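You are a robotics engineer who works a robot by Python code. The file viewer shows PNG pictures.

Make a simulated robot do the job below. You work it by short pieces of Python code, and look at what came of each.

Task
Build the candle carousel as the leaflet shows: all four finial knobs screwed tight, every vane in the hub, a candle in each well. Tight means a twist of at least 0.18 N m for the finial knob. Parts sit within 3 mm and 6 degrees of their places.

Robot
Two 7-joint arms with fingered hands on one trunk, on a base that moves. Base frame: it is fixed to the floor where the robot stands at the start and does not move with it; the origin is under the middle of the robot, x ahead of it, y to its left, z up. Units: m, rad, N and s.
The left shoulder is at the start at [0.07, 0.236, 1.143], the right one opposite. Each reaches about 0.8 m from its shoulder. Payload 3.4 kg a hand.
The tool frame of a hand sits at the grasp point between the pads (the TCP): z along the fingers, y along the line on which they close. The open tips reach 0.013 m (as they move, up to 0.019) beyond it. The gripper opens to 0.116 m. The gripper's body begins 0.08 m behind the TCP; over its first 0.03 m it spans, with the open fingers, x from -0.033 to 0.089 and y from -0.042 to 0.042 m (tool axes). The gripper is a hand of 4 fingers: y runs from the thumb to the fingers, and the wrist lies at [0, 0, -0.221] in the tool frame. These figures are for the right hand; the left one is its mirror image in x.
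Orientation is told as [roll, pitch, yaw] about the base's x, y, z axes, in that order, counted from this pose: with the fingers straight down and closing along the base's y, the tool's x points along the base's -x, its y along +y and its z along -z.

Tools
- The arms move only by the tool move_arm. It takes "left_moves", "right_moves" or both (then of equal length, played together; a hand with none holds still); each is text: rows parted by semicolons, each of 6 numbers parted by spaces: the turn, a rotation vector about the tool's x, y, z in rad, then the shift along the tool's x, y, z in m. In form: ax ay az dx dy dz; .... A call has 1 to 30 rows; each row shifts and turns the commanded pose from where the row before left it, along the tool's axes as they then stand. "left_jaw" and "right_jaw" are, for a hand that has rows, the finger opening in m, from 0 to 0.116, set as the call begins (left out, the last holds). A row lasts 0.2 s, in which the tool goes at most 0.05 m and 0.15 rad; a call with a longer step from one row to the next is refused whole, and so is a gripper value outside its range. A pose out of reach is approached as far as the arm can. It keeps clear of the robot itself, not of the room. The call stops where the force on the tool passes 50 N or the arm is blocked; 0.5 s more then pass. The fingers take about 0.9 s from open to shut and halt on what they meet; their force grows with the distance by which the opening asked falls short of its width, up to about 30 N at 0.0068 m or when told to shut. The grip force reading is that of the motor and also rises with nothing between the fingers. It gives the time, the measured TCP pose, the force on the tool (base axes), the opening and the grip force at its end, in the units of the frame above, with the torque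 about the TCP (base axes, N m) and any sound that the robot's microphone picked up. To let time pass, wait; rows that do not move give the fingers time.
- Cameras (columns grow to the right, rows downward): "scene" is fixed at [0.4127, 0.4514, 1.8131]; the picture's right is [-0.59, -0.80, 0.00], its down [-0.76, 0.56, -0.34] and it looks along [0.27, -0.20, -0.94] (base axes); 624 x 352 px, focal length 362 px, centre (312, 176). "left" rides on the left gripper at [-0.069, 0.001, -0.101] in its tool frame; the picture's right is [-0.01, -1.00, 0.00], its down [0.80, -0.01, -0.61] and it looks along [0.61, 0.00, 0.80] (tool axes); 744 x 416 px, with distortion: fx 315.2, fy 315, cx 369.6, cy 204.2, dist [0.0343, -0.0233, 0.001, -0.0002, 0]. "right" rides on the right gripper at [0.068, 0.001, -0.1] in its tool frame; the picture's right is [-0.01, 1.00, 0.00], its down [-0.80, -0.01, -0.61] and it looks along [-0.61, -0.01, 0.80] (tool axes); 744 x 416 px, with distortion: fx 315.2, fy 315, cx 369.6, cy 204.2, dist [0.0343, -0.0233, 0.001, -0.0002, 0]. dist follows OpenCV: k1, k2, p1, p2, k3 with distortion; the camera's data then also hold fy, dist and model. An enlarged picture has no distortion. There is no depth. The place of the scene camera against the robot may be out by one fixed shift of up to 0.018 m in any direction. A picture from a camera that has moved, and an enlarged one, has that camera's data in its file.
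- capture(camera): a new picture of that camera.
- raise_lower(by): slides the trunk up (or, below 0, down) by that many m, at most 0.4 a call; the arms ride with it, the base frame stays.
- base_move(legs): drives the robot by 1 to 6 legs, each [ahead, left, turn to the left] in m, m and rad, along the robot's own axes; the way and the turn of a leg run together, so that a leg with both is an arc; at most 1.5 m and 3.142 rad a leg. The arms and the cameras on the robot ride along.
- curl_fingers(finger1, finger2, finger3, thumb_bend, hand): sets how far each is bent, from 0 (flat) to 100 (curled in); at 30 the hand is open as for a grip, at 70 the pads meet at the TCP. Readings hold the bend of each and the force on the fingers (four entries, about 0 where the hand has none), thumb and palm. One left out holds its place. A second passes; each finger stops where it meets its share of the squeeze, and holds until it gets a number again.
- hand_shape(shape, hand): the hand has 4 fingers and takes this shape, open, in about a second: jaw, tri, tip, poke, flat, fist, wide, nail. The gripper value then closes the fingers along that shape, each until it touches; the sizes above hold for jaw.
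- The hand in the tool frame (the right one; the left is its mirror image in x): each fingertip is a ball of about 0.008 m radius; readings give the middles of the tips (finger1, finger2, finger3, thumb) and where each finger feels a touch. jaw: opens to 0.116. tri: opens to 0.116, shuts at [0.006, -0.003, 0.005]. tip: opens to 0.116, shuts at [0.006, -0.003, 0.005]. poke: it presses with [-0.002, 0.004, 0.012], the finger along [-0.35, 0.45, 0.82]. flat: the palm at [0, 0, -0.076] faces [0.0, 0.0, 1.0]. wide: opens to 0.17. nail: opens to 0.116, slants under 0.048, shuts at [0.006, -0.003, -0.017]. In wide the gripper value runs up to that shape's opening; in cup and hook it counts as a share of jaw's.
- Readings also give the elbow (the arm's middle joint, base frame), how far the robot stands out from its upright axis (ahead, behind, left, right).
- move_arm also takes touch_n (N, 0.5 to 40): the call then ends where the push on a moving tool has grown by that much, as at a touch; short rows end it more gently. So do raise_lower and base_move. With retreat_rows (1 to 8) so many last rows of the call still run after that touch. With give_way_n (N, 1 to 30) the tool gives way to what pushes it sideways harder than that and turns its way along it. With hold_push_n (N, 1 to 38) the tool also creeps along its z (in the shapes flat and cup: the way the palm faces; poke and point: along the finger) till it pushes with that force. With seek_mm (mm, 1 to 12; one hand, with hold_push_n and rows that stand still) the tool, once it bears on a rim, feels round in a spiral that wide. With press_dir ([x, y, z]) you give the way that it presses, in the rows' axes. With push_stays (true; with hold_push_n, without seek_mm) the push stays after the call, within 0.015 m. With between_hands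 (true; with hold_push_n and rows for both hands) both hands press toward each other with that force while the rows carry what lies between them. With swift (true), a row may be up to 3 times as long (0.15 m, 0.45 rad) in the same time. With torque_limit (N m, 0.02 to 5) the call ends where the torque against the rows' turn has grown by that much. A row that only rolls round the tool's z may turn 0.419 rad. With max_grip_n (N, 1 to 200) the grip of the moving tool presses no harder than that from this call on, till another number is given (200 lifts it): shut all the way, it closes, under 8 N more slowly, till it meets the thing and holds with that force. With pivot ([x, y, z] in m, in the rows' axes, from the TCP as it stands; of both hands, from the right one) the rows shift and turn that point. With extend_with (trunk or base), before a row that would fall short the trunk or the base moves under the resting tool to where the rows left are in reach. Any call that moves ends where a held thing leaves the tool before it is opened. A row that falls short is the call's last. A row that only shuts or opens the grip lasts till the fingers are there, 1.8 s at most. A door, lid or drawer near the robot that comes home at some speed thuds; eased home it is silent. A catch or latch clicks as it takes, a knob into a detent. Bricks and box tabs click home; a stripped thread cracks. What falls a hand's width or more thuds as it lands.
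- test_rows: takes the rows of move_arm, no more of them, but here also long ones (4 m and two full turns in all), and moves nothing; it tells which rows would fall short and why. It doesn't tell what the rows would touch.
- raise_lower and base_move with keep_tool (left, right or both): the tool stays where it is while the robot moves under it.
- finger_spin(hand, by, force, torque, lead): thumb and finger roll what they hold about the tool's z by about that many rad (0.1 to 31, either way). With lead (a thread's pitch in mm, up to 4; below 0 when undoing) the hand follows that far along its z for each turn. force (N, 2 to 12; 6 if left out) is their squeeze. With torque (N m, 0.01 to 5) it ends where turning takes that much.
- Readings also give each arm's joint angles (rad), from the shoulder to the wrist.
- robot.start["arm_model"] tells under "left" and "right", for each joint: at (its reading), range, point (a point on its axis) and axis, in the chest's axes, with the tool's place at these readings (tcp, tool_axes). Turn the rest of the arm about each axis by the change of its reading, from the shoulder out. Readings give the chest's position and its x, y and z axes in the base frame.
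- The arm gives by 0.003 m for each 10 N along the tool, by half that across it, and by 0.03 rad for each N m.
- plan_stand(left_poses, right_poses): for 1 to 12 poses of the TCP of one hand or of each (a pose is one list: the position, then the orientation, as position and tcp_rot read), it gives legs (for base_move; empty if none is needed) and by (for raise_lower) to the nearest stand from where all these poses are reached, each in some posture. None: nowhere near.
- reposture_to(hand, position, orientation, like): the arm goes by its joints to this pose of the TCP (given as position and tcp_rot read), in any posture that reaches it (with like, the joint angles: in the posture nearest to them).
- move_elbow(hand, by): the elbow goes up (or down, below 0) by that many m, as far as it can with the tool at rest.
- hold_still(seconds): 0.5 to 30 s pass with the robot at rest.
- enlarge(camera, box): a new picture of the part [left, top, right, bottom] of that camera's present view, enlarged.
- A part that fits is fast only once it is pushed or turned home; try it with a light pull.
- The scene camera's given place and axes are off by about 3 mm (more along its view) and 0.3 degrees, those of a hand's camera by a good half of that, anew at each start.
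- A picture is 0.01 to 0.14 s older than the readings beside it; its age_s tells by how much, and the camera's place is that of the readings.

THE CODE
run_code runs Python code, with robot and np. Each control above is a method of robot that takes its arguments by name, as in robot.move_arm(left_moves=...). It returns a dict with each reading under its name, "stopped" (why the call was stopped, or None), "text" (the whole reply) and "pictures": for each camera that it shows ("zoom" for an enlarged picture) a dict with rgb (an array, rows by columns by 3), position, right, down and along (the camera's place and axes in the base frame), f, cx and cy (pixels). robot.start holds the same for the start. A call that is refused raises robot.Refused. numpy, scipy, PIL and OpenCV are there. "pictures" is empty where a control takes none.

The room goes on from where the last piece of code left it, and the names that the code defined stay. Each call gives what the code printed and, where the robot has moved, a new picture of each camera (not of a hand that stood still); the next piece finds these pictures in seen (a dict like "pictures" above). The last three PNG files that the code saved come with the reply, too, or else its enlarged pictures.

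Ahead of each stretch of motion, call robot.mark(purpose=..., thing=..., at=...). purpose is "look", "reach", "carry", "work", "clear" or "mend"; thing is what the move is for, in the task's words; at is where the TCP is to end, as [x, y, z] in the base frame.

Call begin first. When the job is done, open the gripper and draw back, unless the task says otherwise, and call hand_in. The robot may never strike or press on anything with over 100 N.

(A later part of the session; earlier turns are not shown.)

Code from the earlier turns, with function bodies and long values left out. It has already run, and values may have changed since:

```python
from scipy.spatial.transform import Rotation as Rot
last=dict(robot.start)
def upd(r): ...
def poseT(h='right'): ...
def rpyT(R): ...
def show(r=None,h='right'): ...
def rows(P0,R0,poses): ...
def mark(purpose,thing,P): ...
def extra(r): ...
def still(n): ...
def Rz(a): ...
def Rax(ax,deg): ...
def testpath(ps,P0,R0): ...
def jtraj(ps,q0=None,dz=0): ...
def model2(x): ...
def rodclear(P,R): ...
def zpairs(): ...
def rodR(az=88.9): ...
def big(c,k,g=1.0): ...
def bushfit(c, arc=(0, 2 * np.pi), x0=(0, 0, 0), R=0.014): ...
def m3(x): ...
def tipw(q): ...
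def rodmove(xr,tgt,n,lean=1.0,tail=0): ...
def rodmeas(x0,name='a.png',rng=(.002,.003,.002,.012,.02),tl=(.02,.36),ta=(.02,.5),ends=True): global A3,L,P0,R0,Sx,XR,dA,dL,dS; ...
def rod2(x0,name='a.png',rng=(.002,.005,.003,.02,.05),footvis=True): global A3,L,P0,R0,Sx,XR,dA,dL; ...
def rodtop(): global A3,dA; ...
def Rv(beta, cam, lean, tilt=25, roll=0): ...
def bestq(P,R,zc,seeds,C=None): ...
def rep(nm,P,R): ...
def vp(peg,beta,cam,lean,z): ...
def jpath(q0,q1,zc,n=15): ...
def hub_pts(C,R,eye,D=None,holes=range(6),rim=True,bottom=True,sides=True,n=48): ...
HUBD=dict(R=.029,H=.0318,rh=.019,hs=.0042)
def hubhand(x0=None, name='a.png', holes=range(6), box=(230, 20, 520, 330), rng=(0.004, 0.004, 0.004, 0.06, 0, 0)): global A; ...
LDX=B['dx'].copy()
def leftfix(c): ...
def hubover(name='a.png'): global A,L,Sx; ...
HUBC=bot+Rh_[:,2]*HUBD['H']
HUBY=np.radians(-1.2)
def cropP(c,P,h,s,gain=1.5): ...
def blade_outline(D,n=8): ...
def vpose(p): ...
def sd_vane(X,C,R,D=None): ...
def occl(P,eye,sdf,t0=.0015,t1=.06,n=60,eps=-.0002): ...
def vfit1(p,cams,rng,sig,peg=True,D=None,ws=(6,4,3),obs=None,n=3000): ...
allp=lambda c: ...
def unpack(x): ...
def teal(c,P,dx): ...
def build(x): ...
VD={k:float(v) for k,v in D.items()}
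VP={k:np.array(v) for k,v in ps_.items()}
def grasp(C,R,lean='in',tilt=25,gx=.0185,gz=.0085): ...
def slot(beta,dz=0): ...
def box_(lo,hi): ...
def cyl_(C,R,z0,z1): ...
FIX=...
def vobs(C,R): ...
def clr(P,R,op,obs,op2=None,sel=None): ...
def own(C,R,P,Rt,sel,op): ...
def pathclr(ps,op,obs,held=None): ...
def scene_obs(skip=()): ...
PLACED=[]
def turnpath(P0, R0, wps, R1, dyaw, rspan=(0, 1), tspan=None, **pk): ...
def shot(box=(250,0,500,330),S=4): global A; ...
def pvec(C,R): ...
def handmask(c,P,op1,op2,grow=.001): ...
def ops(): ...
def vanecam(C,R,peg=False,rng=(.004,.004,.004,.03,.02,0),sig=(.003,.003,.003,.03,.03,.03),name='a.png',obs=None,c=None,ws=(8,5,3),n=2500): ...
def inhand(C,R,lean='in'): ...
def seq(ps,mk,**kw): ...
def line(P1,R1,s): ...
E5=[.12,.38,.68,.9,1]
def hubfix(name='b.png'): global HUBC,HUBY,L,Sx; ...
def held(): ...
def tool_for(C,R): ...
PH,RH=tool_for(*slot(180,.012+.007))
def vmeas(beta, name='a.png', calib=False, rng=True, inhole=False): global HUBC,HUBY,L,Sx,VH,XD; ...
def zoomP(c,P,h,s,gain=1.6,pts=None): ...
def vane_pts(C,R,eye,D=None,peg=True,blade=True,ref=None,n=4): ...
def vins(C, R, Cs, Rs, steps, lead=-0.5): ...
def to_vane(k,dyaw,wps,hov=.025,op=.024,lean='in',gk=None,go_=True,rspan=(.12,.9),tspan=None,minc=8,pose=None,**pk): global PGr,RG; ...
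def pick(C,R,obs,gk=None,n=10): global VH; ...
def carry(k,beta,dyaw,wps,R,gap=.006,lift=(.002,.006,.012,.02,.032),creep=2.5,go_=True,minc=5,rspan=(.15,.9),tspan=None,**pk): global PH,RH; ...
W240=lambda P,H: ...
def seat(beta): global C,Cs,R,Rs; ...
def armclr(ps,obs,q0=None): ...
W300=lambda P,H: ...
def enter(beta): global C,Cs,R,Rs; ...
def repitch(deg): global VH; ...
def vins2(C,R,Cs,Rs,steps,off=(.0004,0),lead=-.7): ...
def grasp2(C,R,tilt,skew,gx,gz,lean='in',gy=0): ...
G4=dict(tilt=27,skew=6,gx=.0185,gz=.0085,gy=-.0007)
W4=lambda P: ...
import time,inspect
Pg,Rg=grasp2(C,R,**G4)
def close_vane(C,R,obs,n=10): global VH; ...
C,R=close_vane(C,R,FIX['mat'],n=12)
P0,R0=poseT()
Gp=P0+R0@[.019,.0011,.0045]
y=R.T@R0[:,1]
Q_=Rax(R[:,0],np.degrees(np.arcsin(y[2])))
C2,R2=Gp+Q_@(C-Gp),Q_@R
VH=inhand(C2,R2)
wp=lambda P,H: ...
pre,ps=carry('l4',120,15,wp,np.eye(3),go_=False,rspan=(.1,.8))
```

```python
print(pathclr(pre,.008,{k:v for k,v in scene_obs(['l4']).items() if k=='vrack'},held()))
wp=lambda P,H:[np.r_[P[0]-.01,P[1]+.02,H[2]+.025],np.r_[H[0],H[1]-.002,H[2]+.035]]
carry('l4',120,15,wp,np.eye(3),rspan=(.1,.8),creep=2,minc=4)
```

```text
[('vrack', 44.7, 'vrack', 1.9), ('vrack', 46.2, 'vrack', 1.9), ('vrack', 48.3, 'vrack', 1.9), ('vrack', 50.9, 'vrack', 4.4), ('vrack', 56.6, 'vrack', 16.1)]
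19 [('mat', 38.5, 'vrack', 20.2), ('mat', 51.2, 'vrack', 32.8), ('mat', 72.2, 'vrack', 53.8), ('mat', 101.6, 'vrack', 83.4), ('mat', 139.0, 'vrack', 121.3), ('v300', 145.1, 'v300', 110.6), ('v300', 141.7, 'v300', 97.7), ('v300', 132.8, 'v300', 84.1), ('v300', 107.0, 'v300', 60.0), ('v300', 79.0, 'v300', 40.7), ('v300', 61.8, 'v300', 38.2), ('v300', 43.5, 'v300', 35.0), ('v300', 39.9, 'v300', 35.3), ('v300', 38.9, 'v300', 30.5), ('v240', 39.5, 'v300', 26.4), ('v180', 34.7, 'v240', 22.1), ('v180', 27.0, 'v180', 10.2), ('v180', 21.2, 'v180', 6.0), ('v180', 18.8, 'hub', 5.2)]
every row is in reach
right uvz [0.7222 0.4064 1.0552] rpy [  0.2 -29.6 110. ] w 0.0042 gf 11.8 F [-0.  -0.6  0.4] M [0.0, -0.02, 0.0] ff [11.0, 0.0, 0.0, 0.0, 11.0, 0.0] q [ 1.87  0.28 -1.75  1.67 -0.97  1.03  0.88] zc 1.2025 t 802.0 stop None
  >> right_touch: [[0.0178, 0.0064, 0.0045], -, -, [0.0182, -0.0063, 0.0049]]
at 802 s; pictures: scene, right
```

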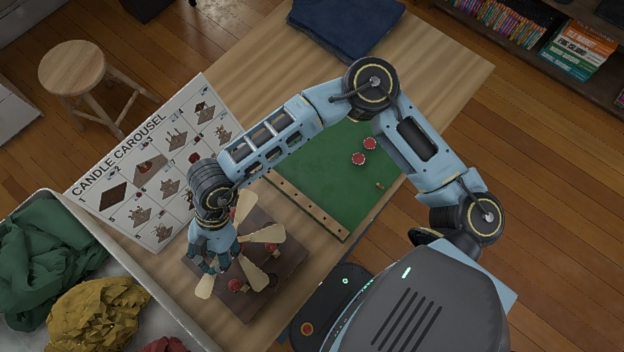

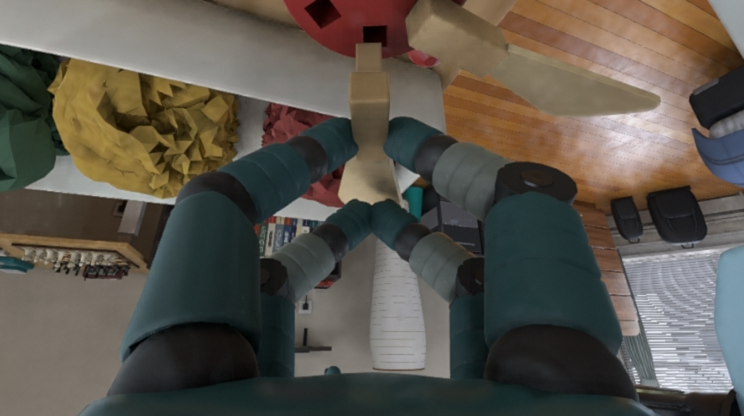

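```python
C,R,Cs,Rs=vmeas(120,name='a.png')
```

```text
efit n 66 inl 59 med 0.29
vane [0.734  0.3758 1.0349] [110.9   0.7  -0.5] sd [0.13 0.02 0.12 1.07 2.13 2.52]
efit n 178 inl 147 med 0.42
pinch point in vane mm [18.65  0.32  8.38] pinch axis [0.011 1.    0.012] tilt 30.3
peg end - hole (radial, tangential, up) mm [-1.71 -2.28  9.59] turn deg [-0.35  0.59 -0.72] hub yaw -8.42 hub tilt [-0.03 -0.14] dx [-0.5 -0.1 -0.4]
at 802 s; pictures: none, as the robot has not moved
```

View /workdir/runs/start0/a.png

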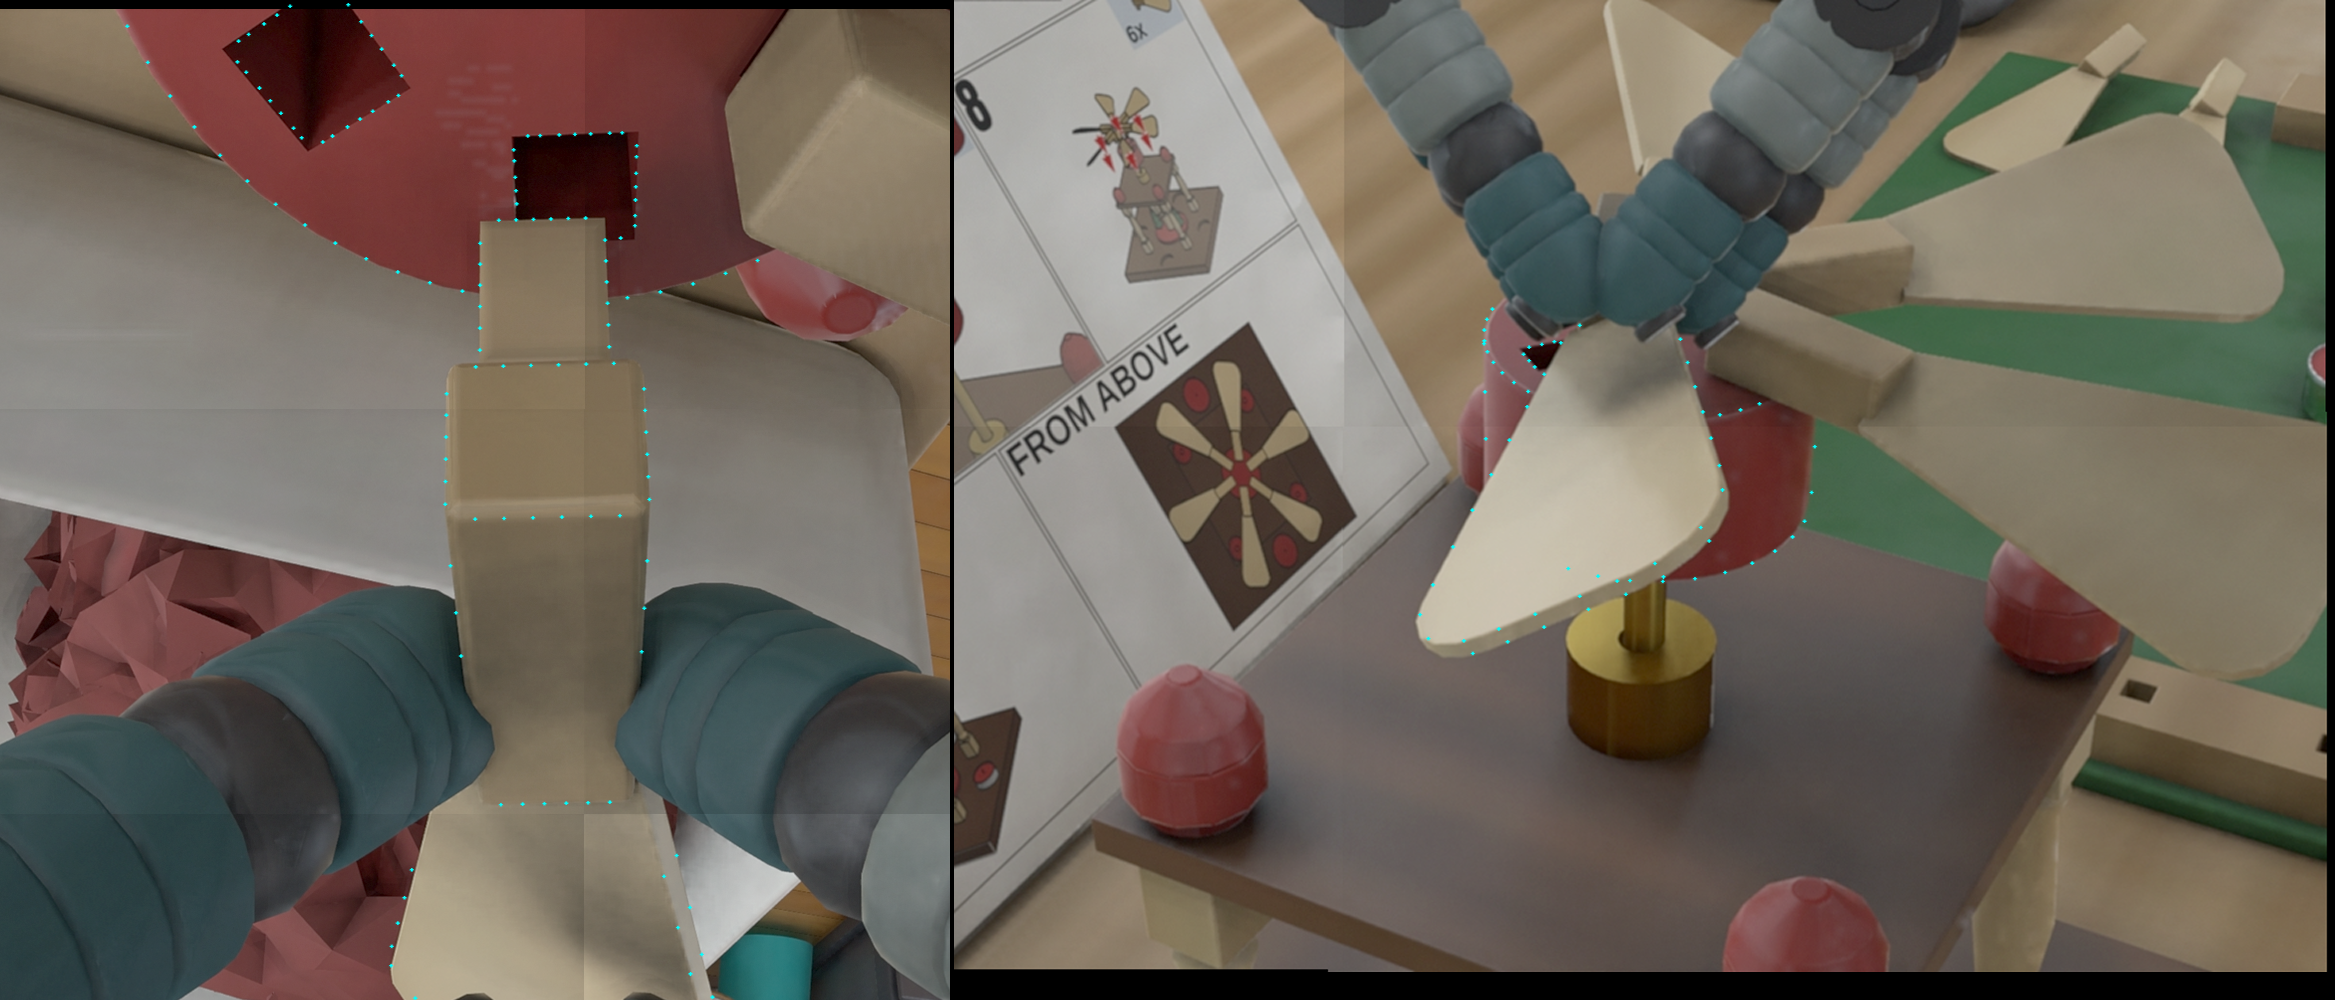

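```python
z=(Rs.T@(C-R[:,2]*VD['pl']-Cs))[2]
seq(vins2(C,R,Cs,Rs,[(.45,z-(z-.0025)*.25),(.85,z-(z-.0025)*.6),(1,z-(z-.0025)*.88),(1,.0025)],off=(.0005,0),lead=-1),('carry','vane'))
C,R,Cs,Rs=vmeas(120,name='a.png')
```

```text
right uvz [0.7182 0.4076 1.0493] rpy [  0.3 -31.2 110.9] w 0.0042 gf 11.7 F [ 1.   0.5 -0.4] M [0.01, 0.0, 0.0] ff [11.1, 0.0, 0.0, 0.0, 11.0, 0.1] q [ 1.84  0.29 -1.75  1.68 -0.97  1.01  0.86] zc 1.2025 t 803.0 stop None
  >> right_touch: [[0.0177, 0.007, 0.0035], -, -, [0.018, -0.0065, 0.0057]]
efit n 68 inl 53 med 0.43
vane [0.7305 0.3778 1.0267] [111.8  -1.9  -0.6] sd [0.16 0.02 0.17 0.81 2.3  2.55]
efit n 178 inl 131 med 0.47
pinch point in vane mm [18.65  0.28  8.43] pinch axis [0.013 1.    0.01 ] tilt 29.4
peg end - hole (radial, tangential, up) mm [1.7  0.26 1.41] turn deg [-0.4  -1.88  0.24] hub yaw -8.44 hub tilt [-0.15 -0.17] dx [-0.4 -0.5 -0.2]
at 803 s; pictures: scene, right
```

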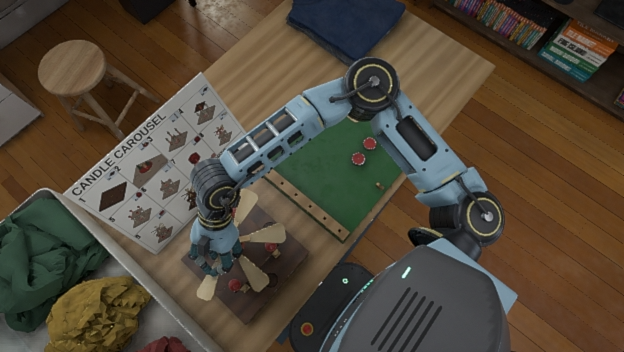

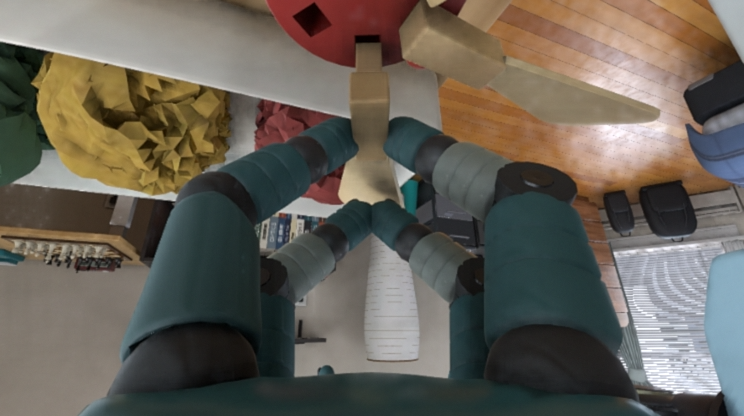

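View /workdir/runs/start0/a.png

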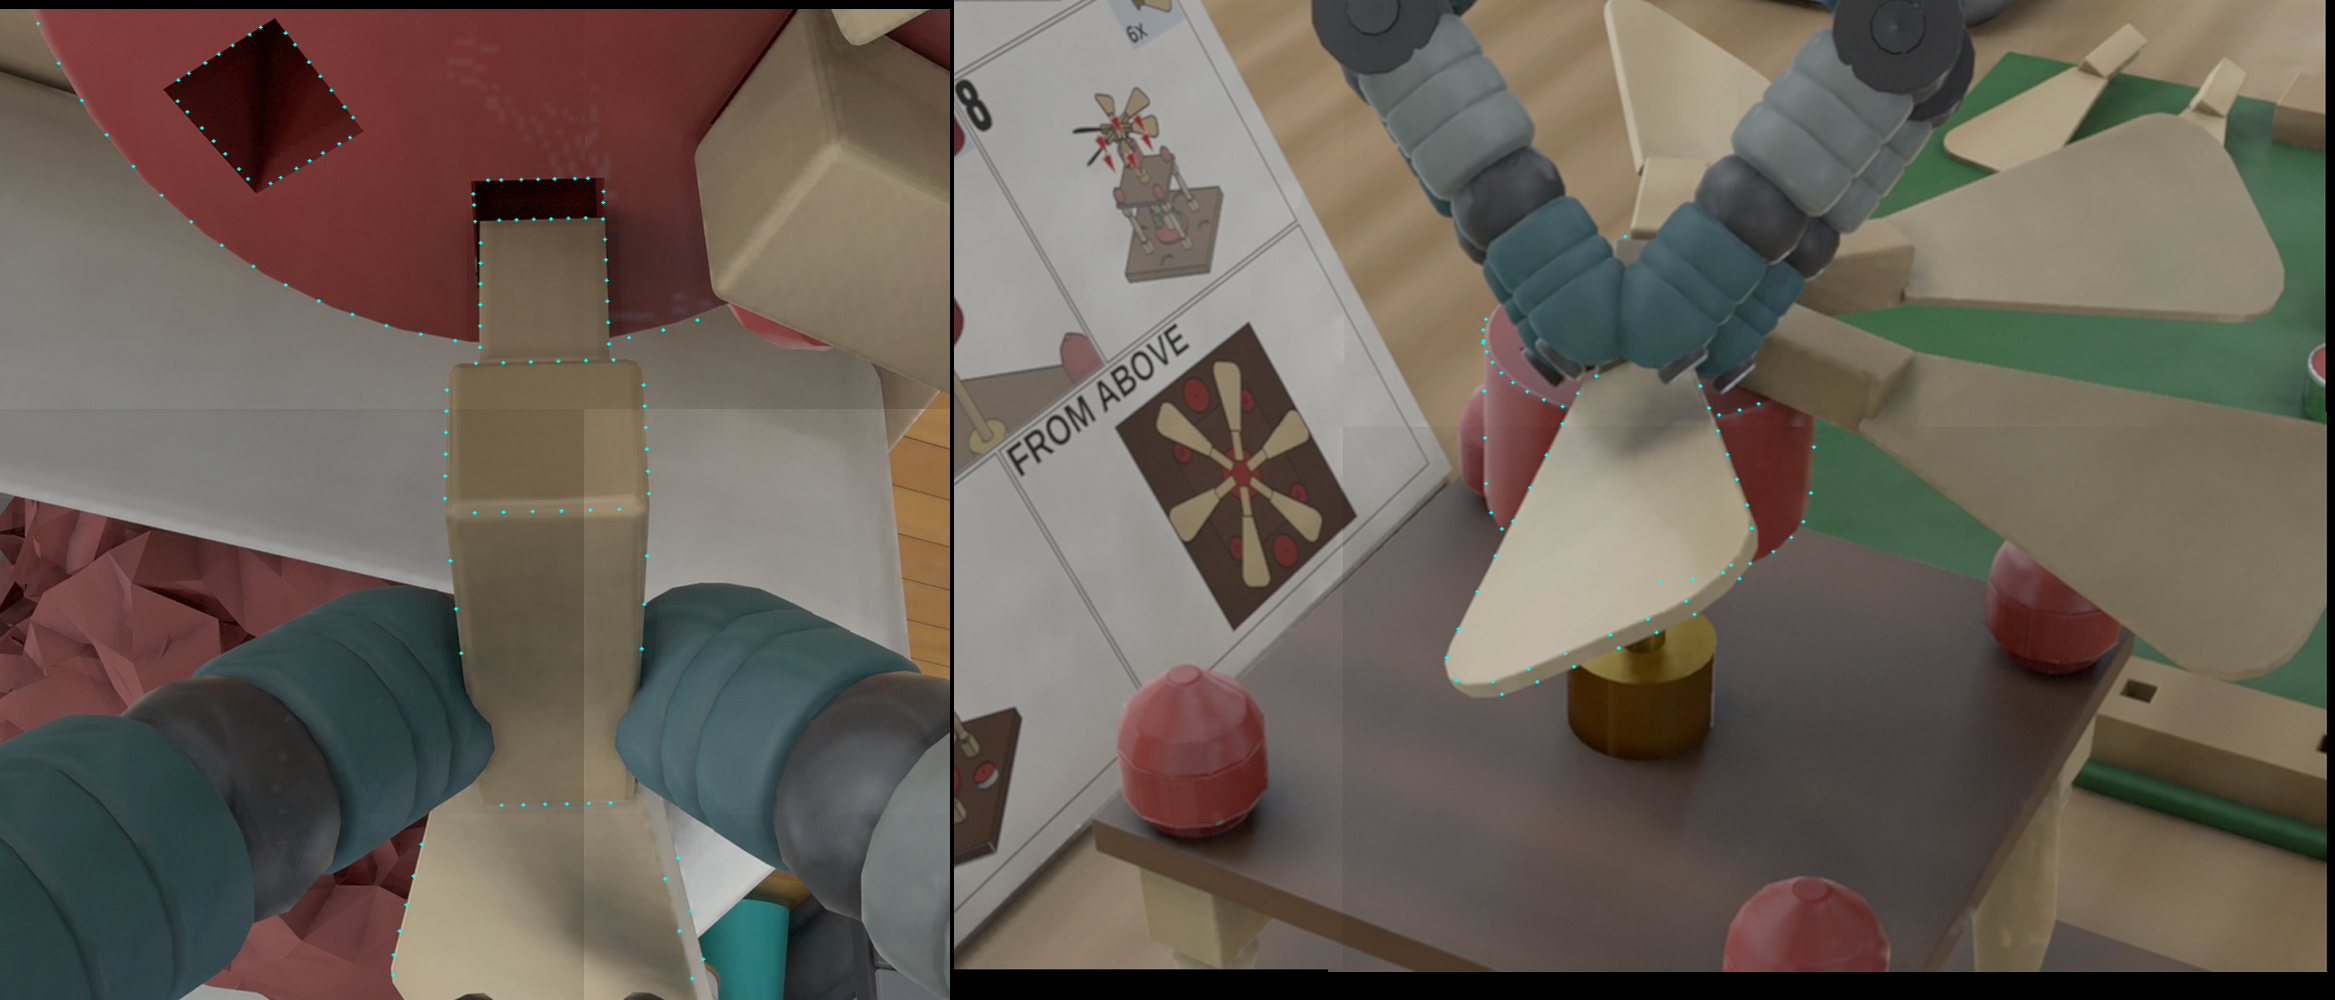

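```python
z=(Rs.T@(C-R[:,2]*VD['pl']-Cs))[2]
seq(vins2(C,R,Cs,Rs,[(.6,z-.0001),(1,z-.0004),(1,.0003),(1,-.0008),(1,-.002),(1,-.0035)],off=(.0005,0),lead=-1.3),('carry','vane'),touch_n=3)
C,R,Cs,Rs=vmeas(120,inhole=True,name='b.png')
```

```text
right uvz [0.7207 0.4062 1.0429] rpy [  1.1 -30.9 110. ] w 0.0041 gf 11.6 F [-0.1 -0.4  0.6] M [-0.03, -0.02, 0.01] ff [11.1, 0.1, 0.0, 0.1, 11.0, 0.1] q [ 1.84  0.28 -1.76  1.67 -0.97  1.01  0.86] zc 1.2025 t 804.6 stop None
  >> right_touch: [[0.0187, 0.0058, 0.004], -, -, [0.0176, -0.0063, 0.0045]]
efit n 51 inl 38 med 0.46
vane [0.7317 0.3765 1.0207] [111.3  -1.1   0.6] sd [0.23 0.05 0.22 0.97 3.82 5.73]
efit n 159 inl 116 med 0.53
pinch point in vane mm [18.85  0.31  8.32] pinch axis [0.012 1.    0.009] tilt 29.8
peg end - hole (radial, tangential, up) mm [-0.46 -0.32 -3.45] turn deg [ 0.59 -0.96 -0.87] hub yaw -7.9 hub tilt [ 0.22 -0.3 ] dx [-0.4 -0.7  0.8]
at 805 s; pictures: scene, right
```

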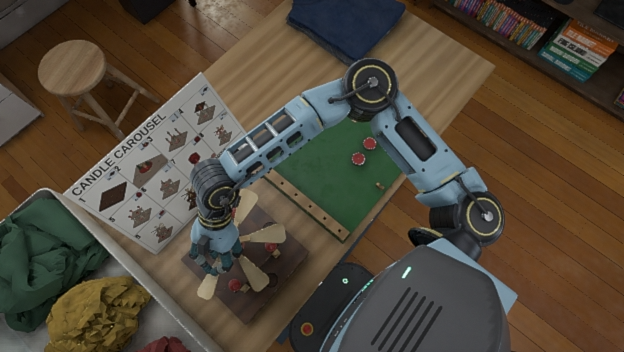

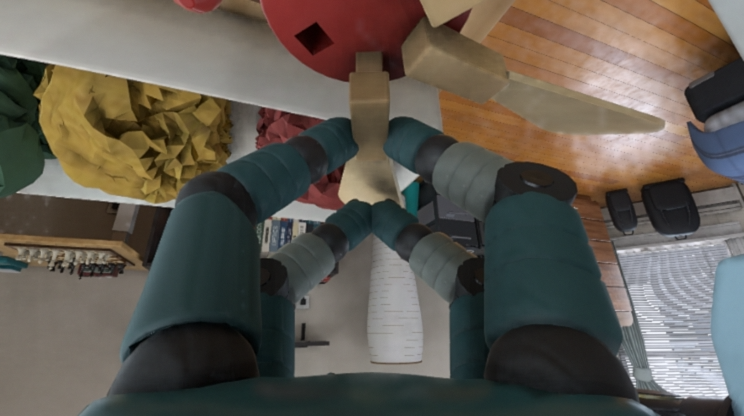

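View /workdir/runs/start0/b.png

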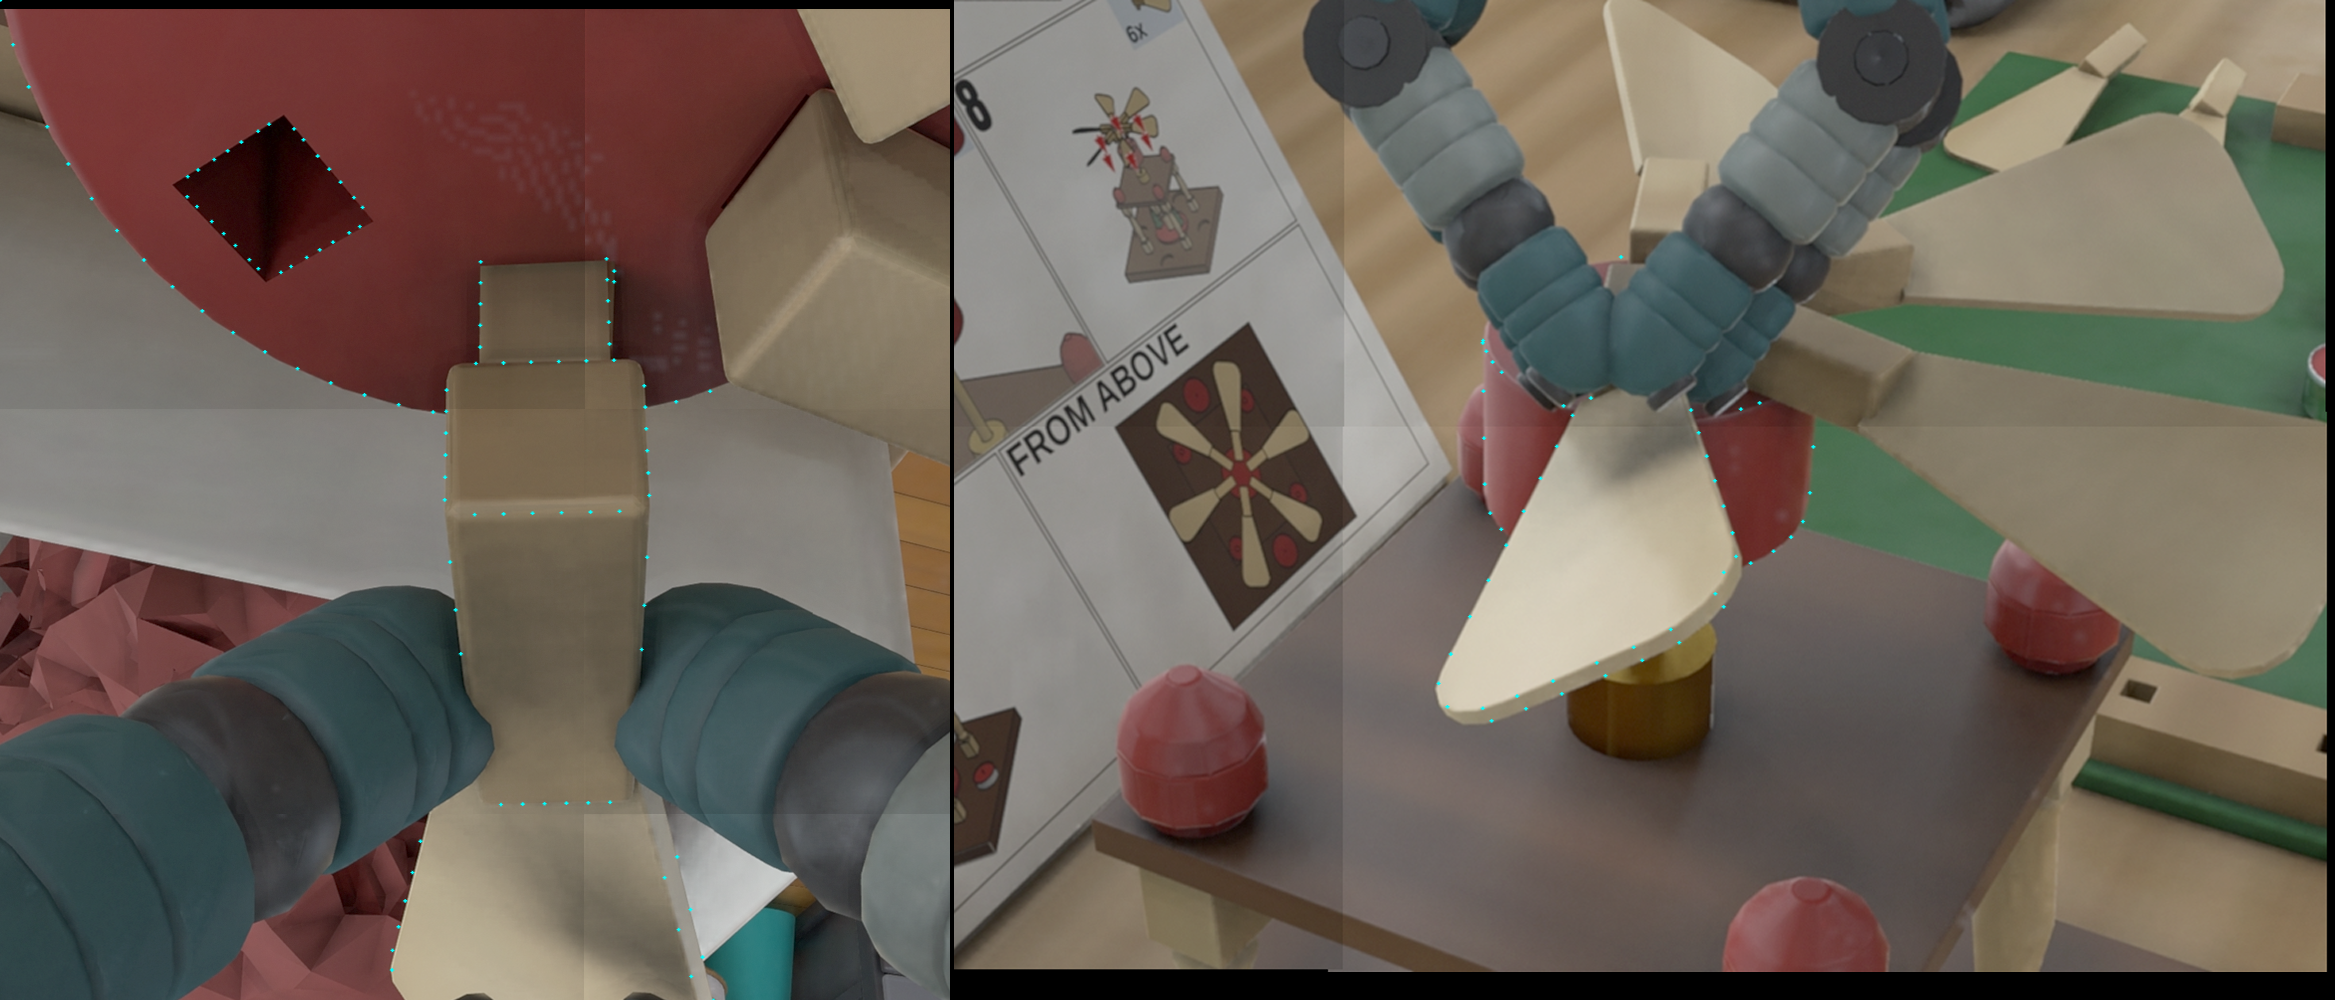

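```python
seat(120);print(PLACED)
```

```text
right uvz [0.7186 0.4072 1.032 ] rpy [  0.3 -29.9 111.3] w 0.0041 gf 11.9 F [-0.3  0.1  0.6] M [-0.01, -0.02, -0.01] ff [11.1, 0.0, 0.0, 0.0, 11.2, 0.1] q [ 1.85  0.27 -1.8   1.68 -0.97  0.98  0.84] zc 1.2008 t 805.9 stop None
  >> right_touch: [[0.0174, 0.0057, 0.0039], -, -, [0.0174, -0.0056, 0.0055]]
efit n 50 inl 38 med 0.44
vane [0.7325 0.3771 1.012 ] [112.6   1.6  -0.4] sd [0.25 0.05 0.23 0.91 3.98 5.7 ]
efit n 116 inl 72 med 0.64
pinch point in vane mm [19.13  0.36  8.08] pinch axis [0.014 1.    0.015] tilt 32.0
peg end - hole (radial, tangential, up) mm [ -0.72  -0.59 -12.08] turn deg [-0.79  2.15 -0.5 ] hub yaw -7.07 hub tilt [-0.03  0.02] dx [-1.7 -0.8  0.6]
[180, 240, 300, 120]
at 806 s; pictures: scene, right
```

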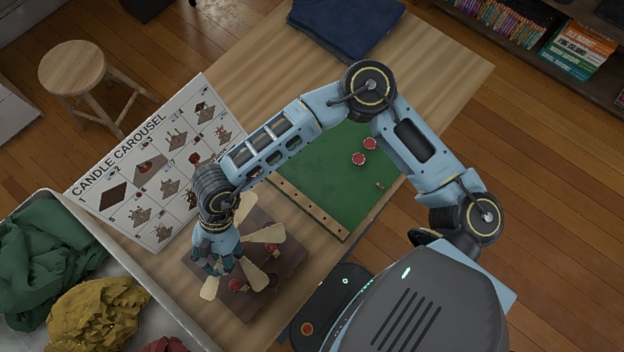

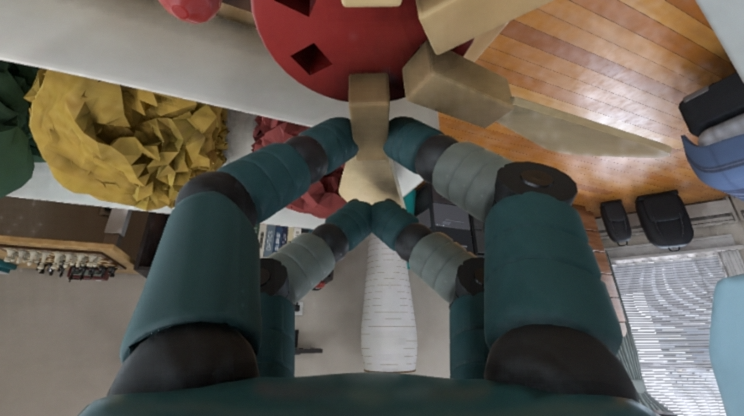

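View /workdir/runs/start0/c.png

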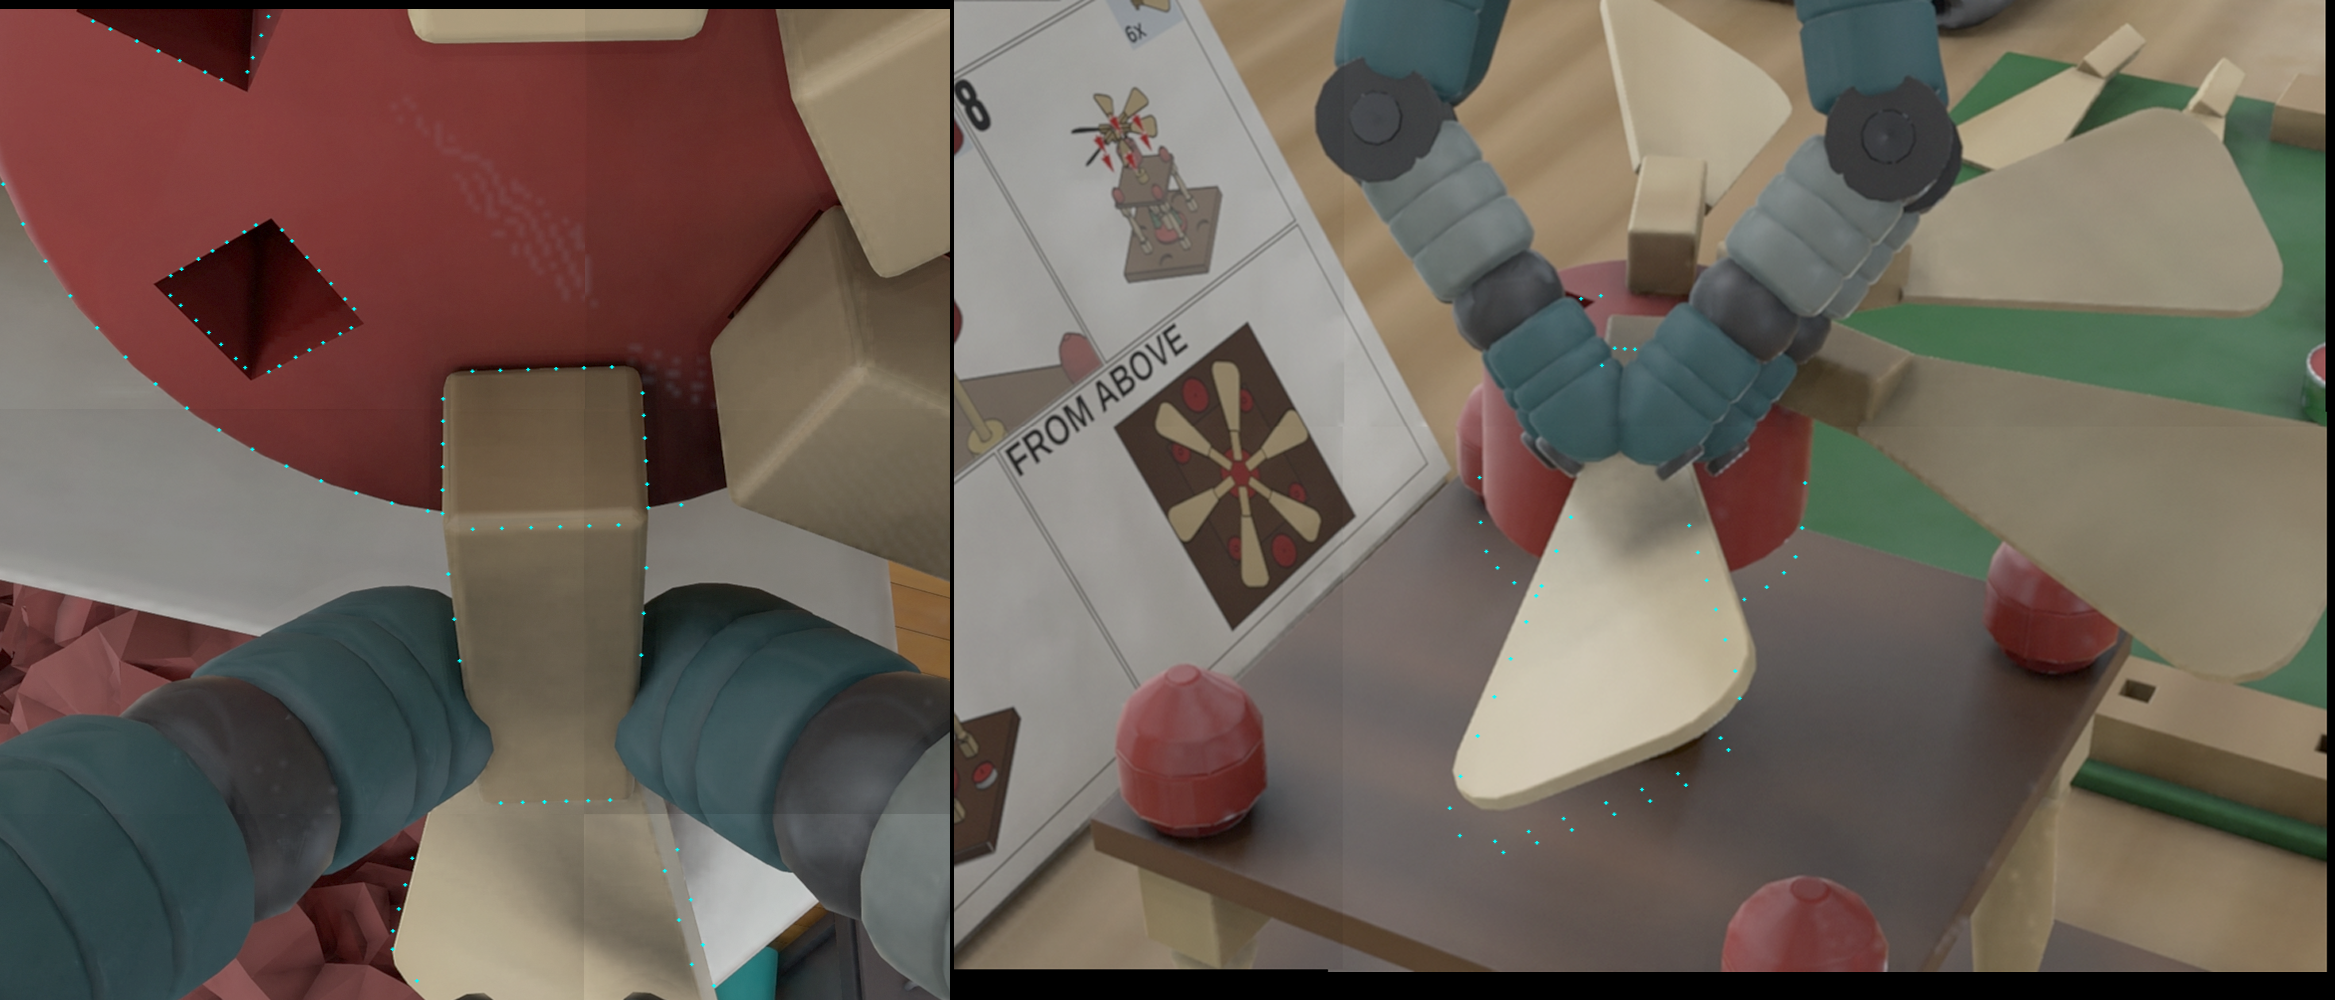

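```python
print(HUBC,np.degrees(HUBY),LDX)
P0,R0=poseT()
Gp=P0+R0@[.019,.0011,.0045];yaw_now=np.degrees(np.arctan2(*(-R0[:2,0])[::-1]));print(Gp,yaw_now)
ax=C-Rs[:,0]*HUBD['rh'];print('axis in arm frame',ax)
def swing(P0,R0,ax,ang,n,out=.001,up=.0005):
    s=np.arange(1,n+1)/n;s=s-np.sin(2*np.pi*s)/(2*np.pi)*.85
    e=(P0-ax)*[1,1,0];e/=np.linalg.norm(e)
    return [(ax+Rz(np.radians(ang*k))@(P0-ax+(e*out+[0,0,up])*min(1,4*k)),Rz(np.radians(ang*k))@R0) for k in s]
ax=HUBC+[.0005,.0007,0]
ps=swing(P0,R0,ax,69,16)
print(testpath([(P0,R0)]*2+ps,P0,R0))
print(np.array(jtraj(ps))[::3].round(2))
print(clr(P0,R0,.017,scene_obs()))
print(np.degrees([np.linalg.norm(Rot.from_matrix(a[1].T@b[1]).as_rotvec()) for a,b in zip(ps[:-1],ps[1:])]).round(1))
```

```text
[0.7379 0.3587 1.0122] -7.068159081936171 [-0.0006 -0.0003  0.0004 -0.0002  0.0001  0.    ]
[0.7248 0.3946 1.0197] 111.54570338412792
axis in arm frame [0.7383 0.3586 1.0129]
every row is in reach
right fingertips at the last pose, as now bent (base frame): [[0.601, 0.497, 1.019], [0.568, 0.495, 1.038], [0.565, 0.505, 1.038], [0.594, 0.519, 1.019]]
[[ 1.84  0.26 -1.79  1.65 -0.96  1.    0.82  0.  ]
 [ 1.81  0.24 -1.76  1.61 -0.94  1.08  0.68  0.  ]
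 [ 1.76  0.19 -1.71  1.51 -0.89  1.27  0.36  0.  ]
 [ 1.72  0.1  -1.68  1.39 -0.88  1.51 -0.01  0.  ]
 [ 1.71  0.05 -1.67  1.32 -0.9   1.65 -0.24  0.  ]
 [ 1.71  0.03 -1.67  1.3  -0.91  1.69 -0.31  0.  ]]
{'v120': -0.6, 'v180': 4.7, 'hub': 6.1, 'v240': 25.6}
[1.3 2.3 3.6 5.  6.3 7.3 7.9 7.9 7.3 6.3 5.  3.6 2.3 1.3 0.7]
at 806 s; pictures: scene
```

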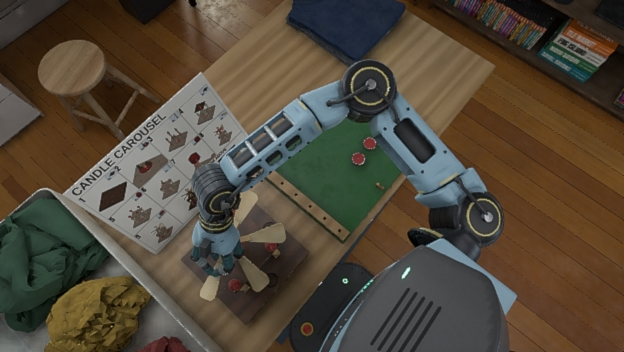

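```python
P0,R0=poseT();ps=[(P0,R0)]*3+swing(P0,R0,ax,69,16)
seq(ps,('work','hub'),right_jaw=.019,max_grip_n=200)
```

```text
right uvz [0.6838 0.359  1.0329] rpy [   0.2  -29.9 -179.8] w 0.0188 gf 0.0 F [ 0.2  0.3 -0.4] M [0.03, -0.04, -0.01] ff [0.0, 0.0, 0.0, 0.0, 0.1, 0.1] q [ 1.7   0.05 -1.66  1.34 -0.92  1.68 -0.28] zc 1.2008 t 810.7 stop None
at 811 s; pictures: scene, right
```

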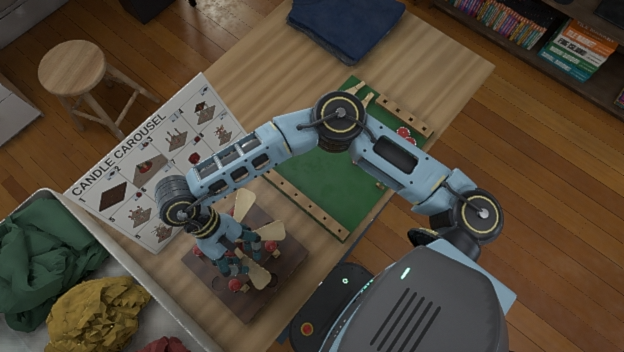

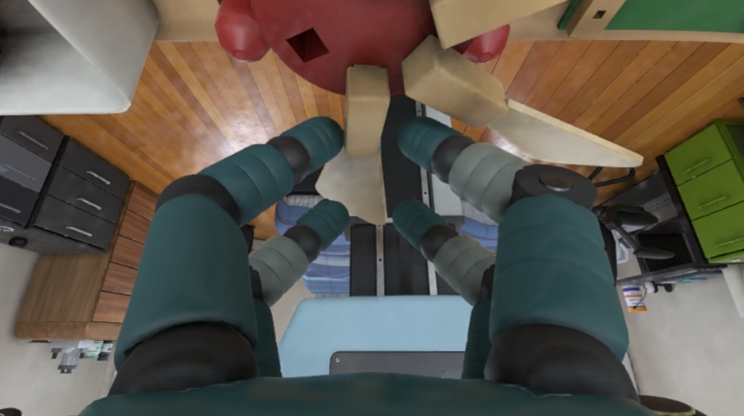

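```python
PLACED[:]=[180,240,300,0];HUBY=np.radians(-4.5)
C5,R5=vpose(VP['l5']);ob=scene_obs(['l5'])
print(VP.keys())
for tilt in(22,24,27):
  for skew in(6,9,12,15):
    for gx in(.0185,.0205):
        Pg,Rg=grasp2(C5,R5,tilt,skew,gx,.0085,gy=-.0005)
        c=clr(Pg,Rg,.020,ob);own_=clr(Pg,Rg,.0,{'v':vobs(C5,R5)},sel=None) if 0 else ''
        print(tilt,skew,gx,{k:v for k,v in c.items() if v<12})
```

```text
dict_keys(['l5', 'l6'])
22 6 0.0185 {'crack': -1.1, 'mat': 1.5}
22 6 0.0205 {'crack': 0.5, 'mat': 1.1}
22 9 0.0185 {'crack': -0.4, 'mat': 2.3}
22 9 0.0205 {'crack': 1.3, 'mat': 2.0}
22 12 0.0185 {'crack': 0.3, 'mat': 3.2}
22 12 0.0205 {'crack': 2.0, 'mat': 2.8}
22 15 0.0185 {'crack': 0.9, 'mat': 4.1}
22 15 0.0205 {'crack': 2.6, 'mat': 3.7}
24 6 0.0185 {'crack': -1.5, 'mat': 1.4}
24 6 0.0205 {'crack': -0.0, 'mat': 1.0}
24 9 0.0185 {'crack': -0.8, 'mat': 2.2}
24 9 0.0205 {'crack': 0.9, 'mat': 1.9}
24 12 0.0185 {'crack': 0.1, 'mat': 3.1}
24 12 0.0205 {'crack': 1.6, 'mat': 2.7}
24 15 0.0185 {'crack': 0.6, 'mat': 4.0}
24 15 0.0205 {'crack': 2.4, 'mat': 3.6}
27 6 0.0185 {'crack': -2.1, 'mat': 1.3}
27 6 0.0205 {'crack': -0.7, 'mat': 0.9}
27 9 0.0185 {'crack': -1.3, 'mat': 2.1}
27 9 0.0205 {'crack': 0.3, 'mat': 1.8}
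27 12 0.0185 {'crack': -0.4, 'mat': 2.9}
27 12 0.0205 {'crack': 1.1, 'mat': 2.6}
27 15 0.0185 {'crack': 0.2, 'mat': 3.8}
27 15 0.0205 {'crack': 1.9, 'mat': 3.5}
at 811 s; pictures: none, as the robot has not moved
```

```python
G5=dict(tilt=24,skew=12,gx=.0205,gz=.0085,gy=-.0005)
pose5=grasp2(C5,R5,**G5);print(pose5[0],rpyT(pose5[1]))
wp=lambda P:[np.r_[P[0]+.005,P[1]-.03,1.095],np.r_[.73,.12,1.07],np.r_[pose5[0][0],pose5[0][1]+.01,.91]]
pre,ps=to_vane('l5',-90,wp,op=.020,pose=pose5,go_=False,rspan=(.1,.88))
print(np.array(jtraj(pre+ps))[::3].round(2));print(armclr(pre+ps,scene_obs()))
```

```text
[ 0.7756 -0.2287  0.8159] [-19.6089 -13.3471  98.3657]
23 [('v180', 15.6), ('v180', 21.0), ('v180', 31.4), ('v240', 38.6), ('v240', 41.3), ('v240', 43.7), ('v240', 54.9), ('v240', 73.1), ('v240', 101.7), ('v240', 133.3), ('v300', 158.8), ('v300', 189.2), ('c4', 177.4), ('c4', 161.0), ('c3', 144.7), ('c3', 130.6), ('l5', 116.0), ('l5', 88.2), ('l5', 61.7), ('l5', 39.6), ('l5', 24.7), ('l5', 15.8), ('l5', 13.1)]
every row is in reach
[[ 1.7   0.04 -1.66  1.32 -0.93  1.69 -0.29  0.  ]
 [ 1.72  0.04 -1.64  1.31 -0.91  1.71 -0.29  0.  ]
 [ 1.75  0.07 -1.62  1.32 -0.89  1.75 -0.28  0.  ]
 [ 1.79  0.31 -1.6   1.49 -0.87  1.78 -0.28  0.  ]
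 [ 1.79  0.81 -1.62  1.76 -0.94  1.67 -0.21  0.  ]
 [ 1.76  1.22 -1.67  1.86 -1.07  1.56 -0.23  0.  ]
 [ 1.69  1.5  -1.73  1.82 -1.19  1.38 -0.27  0.  ]
 [ 1.62  1.62 -1.8   1.65 -1.24  1.15 -0.29  0.  ]
 [ 1.52  1.54 -1.92  1.4  -1.11  0.94 -0.46  0.  ]
 [ 1.45  1.48 -1.96  1.32 -1.01  0.87 -0.55  0.  ]]
((146, 'v0'), 0.21)
at 811 s; pictures: scene
```

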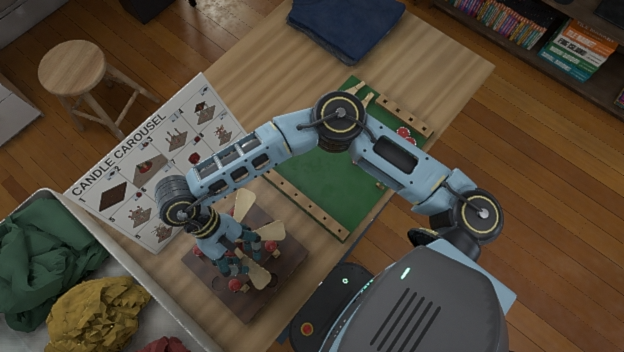

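```python
P0,R0=poseT()
pre=[(P0+[0,y,z],R0) for y,z in((.001,.003),(.0015,.011),(.0015,.024))]
mark('clear','vane',pre[-1][0]);r=upd(robot.move_arm(right_moves=rows(P0,R0,pre+ps[:2]),right_jaw=.020)) if 0 else None
mark('reach','vane',ps[-1][0]);r=upd(robot.move_arm(right_moves=rows(P0,R0,pre+ps)));show();extra(r)
shot();C,R=vanecam(C5,R5,peg=True,obs=lambda X:np.minimum(FIX['mat'](X),FIX['crack'](X)),rng=(.005,.005,.004,.04,.02,.03))
```

```text
right uvz [ 0.7789 -0.2283  0.8409] rpy [-19.2 -13.2  98.6] w 0.0188 gf 0.0 F [0.2 0.1 0.1] M [0.0, -0.01, 0.01] ff [0.0, 0.1, 0.1, 0.0, 0.0, 0.1] q [ 1.38  1.48 -1.87  1.32 -1.04  0.88 -0.54] zc 1.2015 t 817.1 stop None
efit n 92 inl 75 med 0.29
vane [ 0.785  -0.2665  0.8014] [ 90.4   9.1 -31.7] sd [0.15 0.08 0.23 1.07 1.81 3.1 ]
at 817 s; pictures: scene, right, a.png
```

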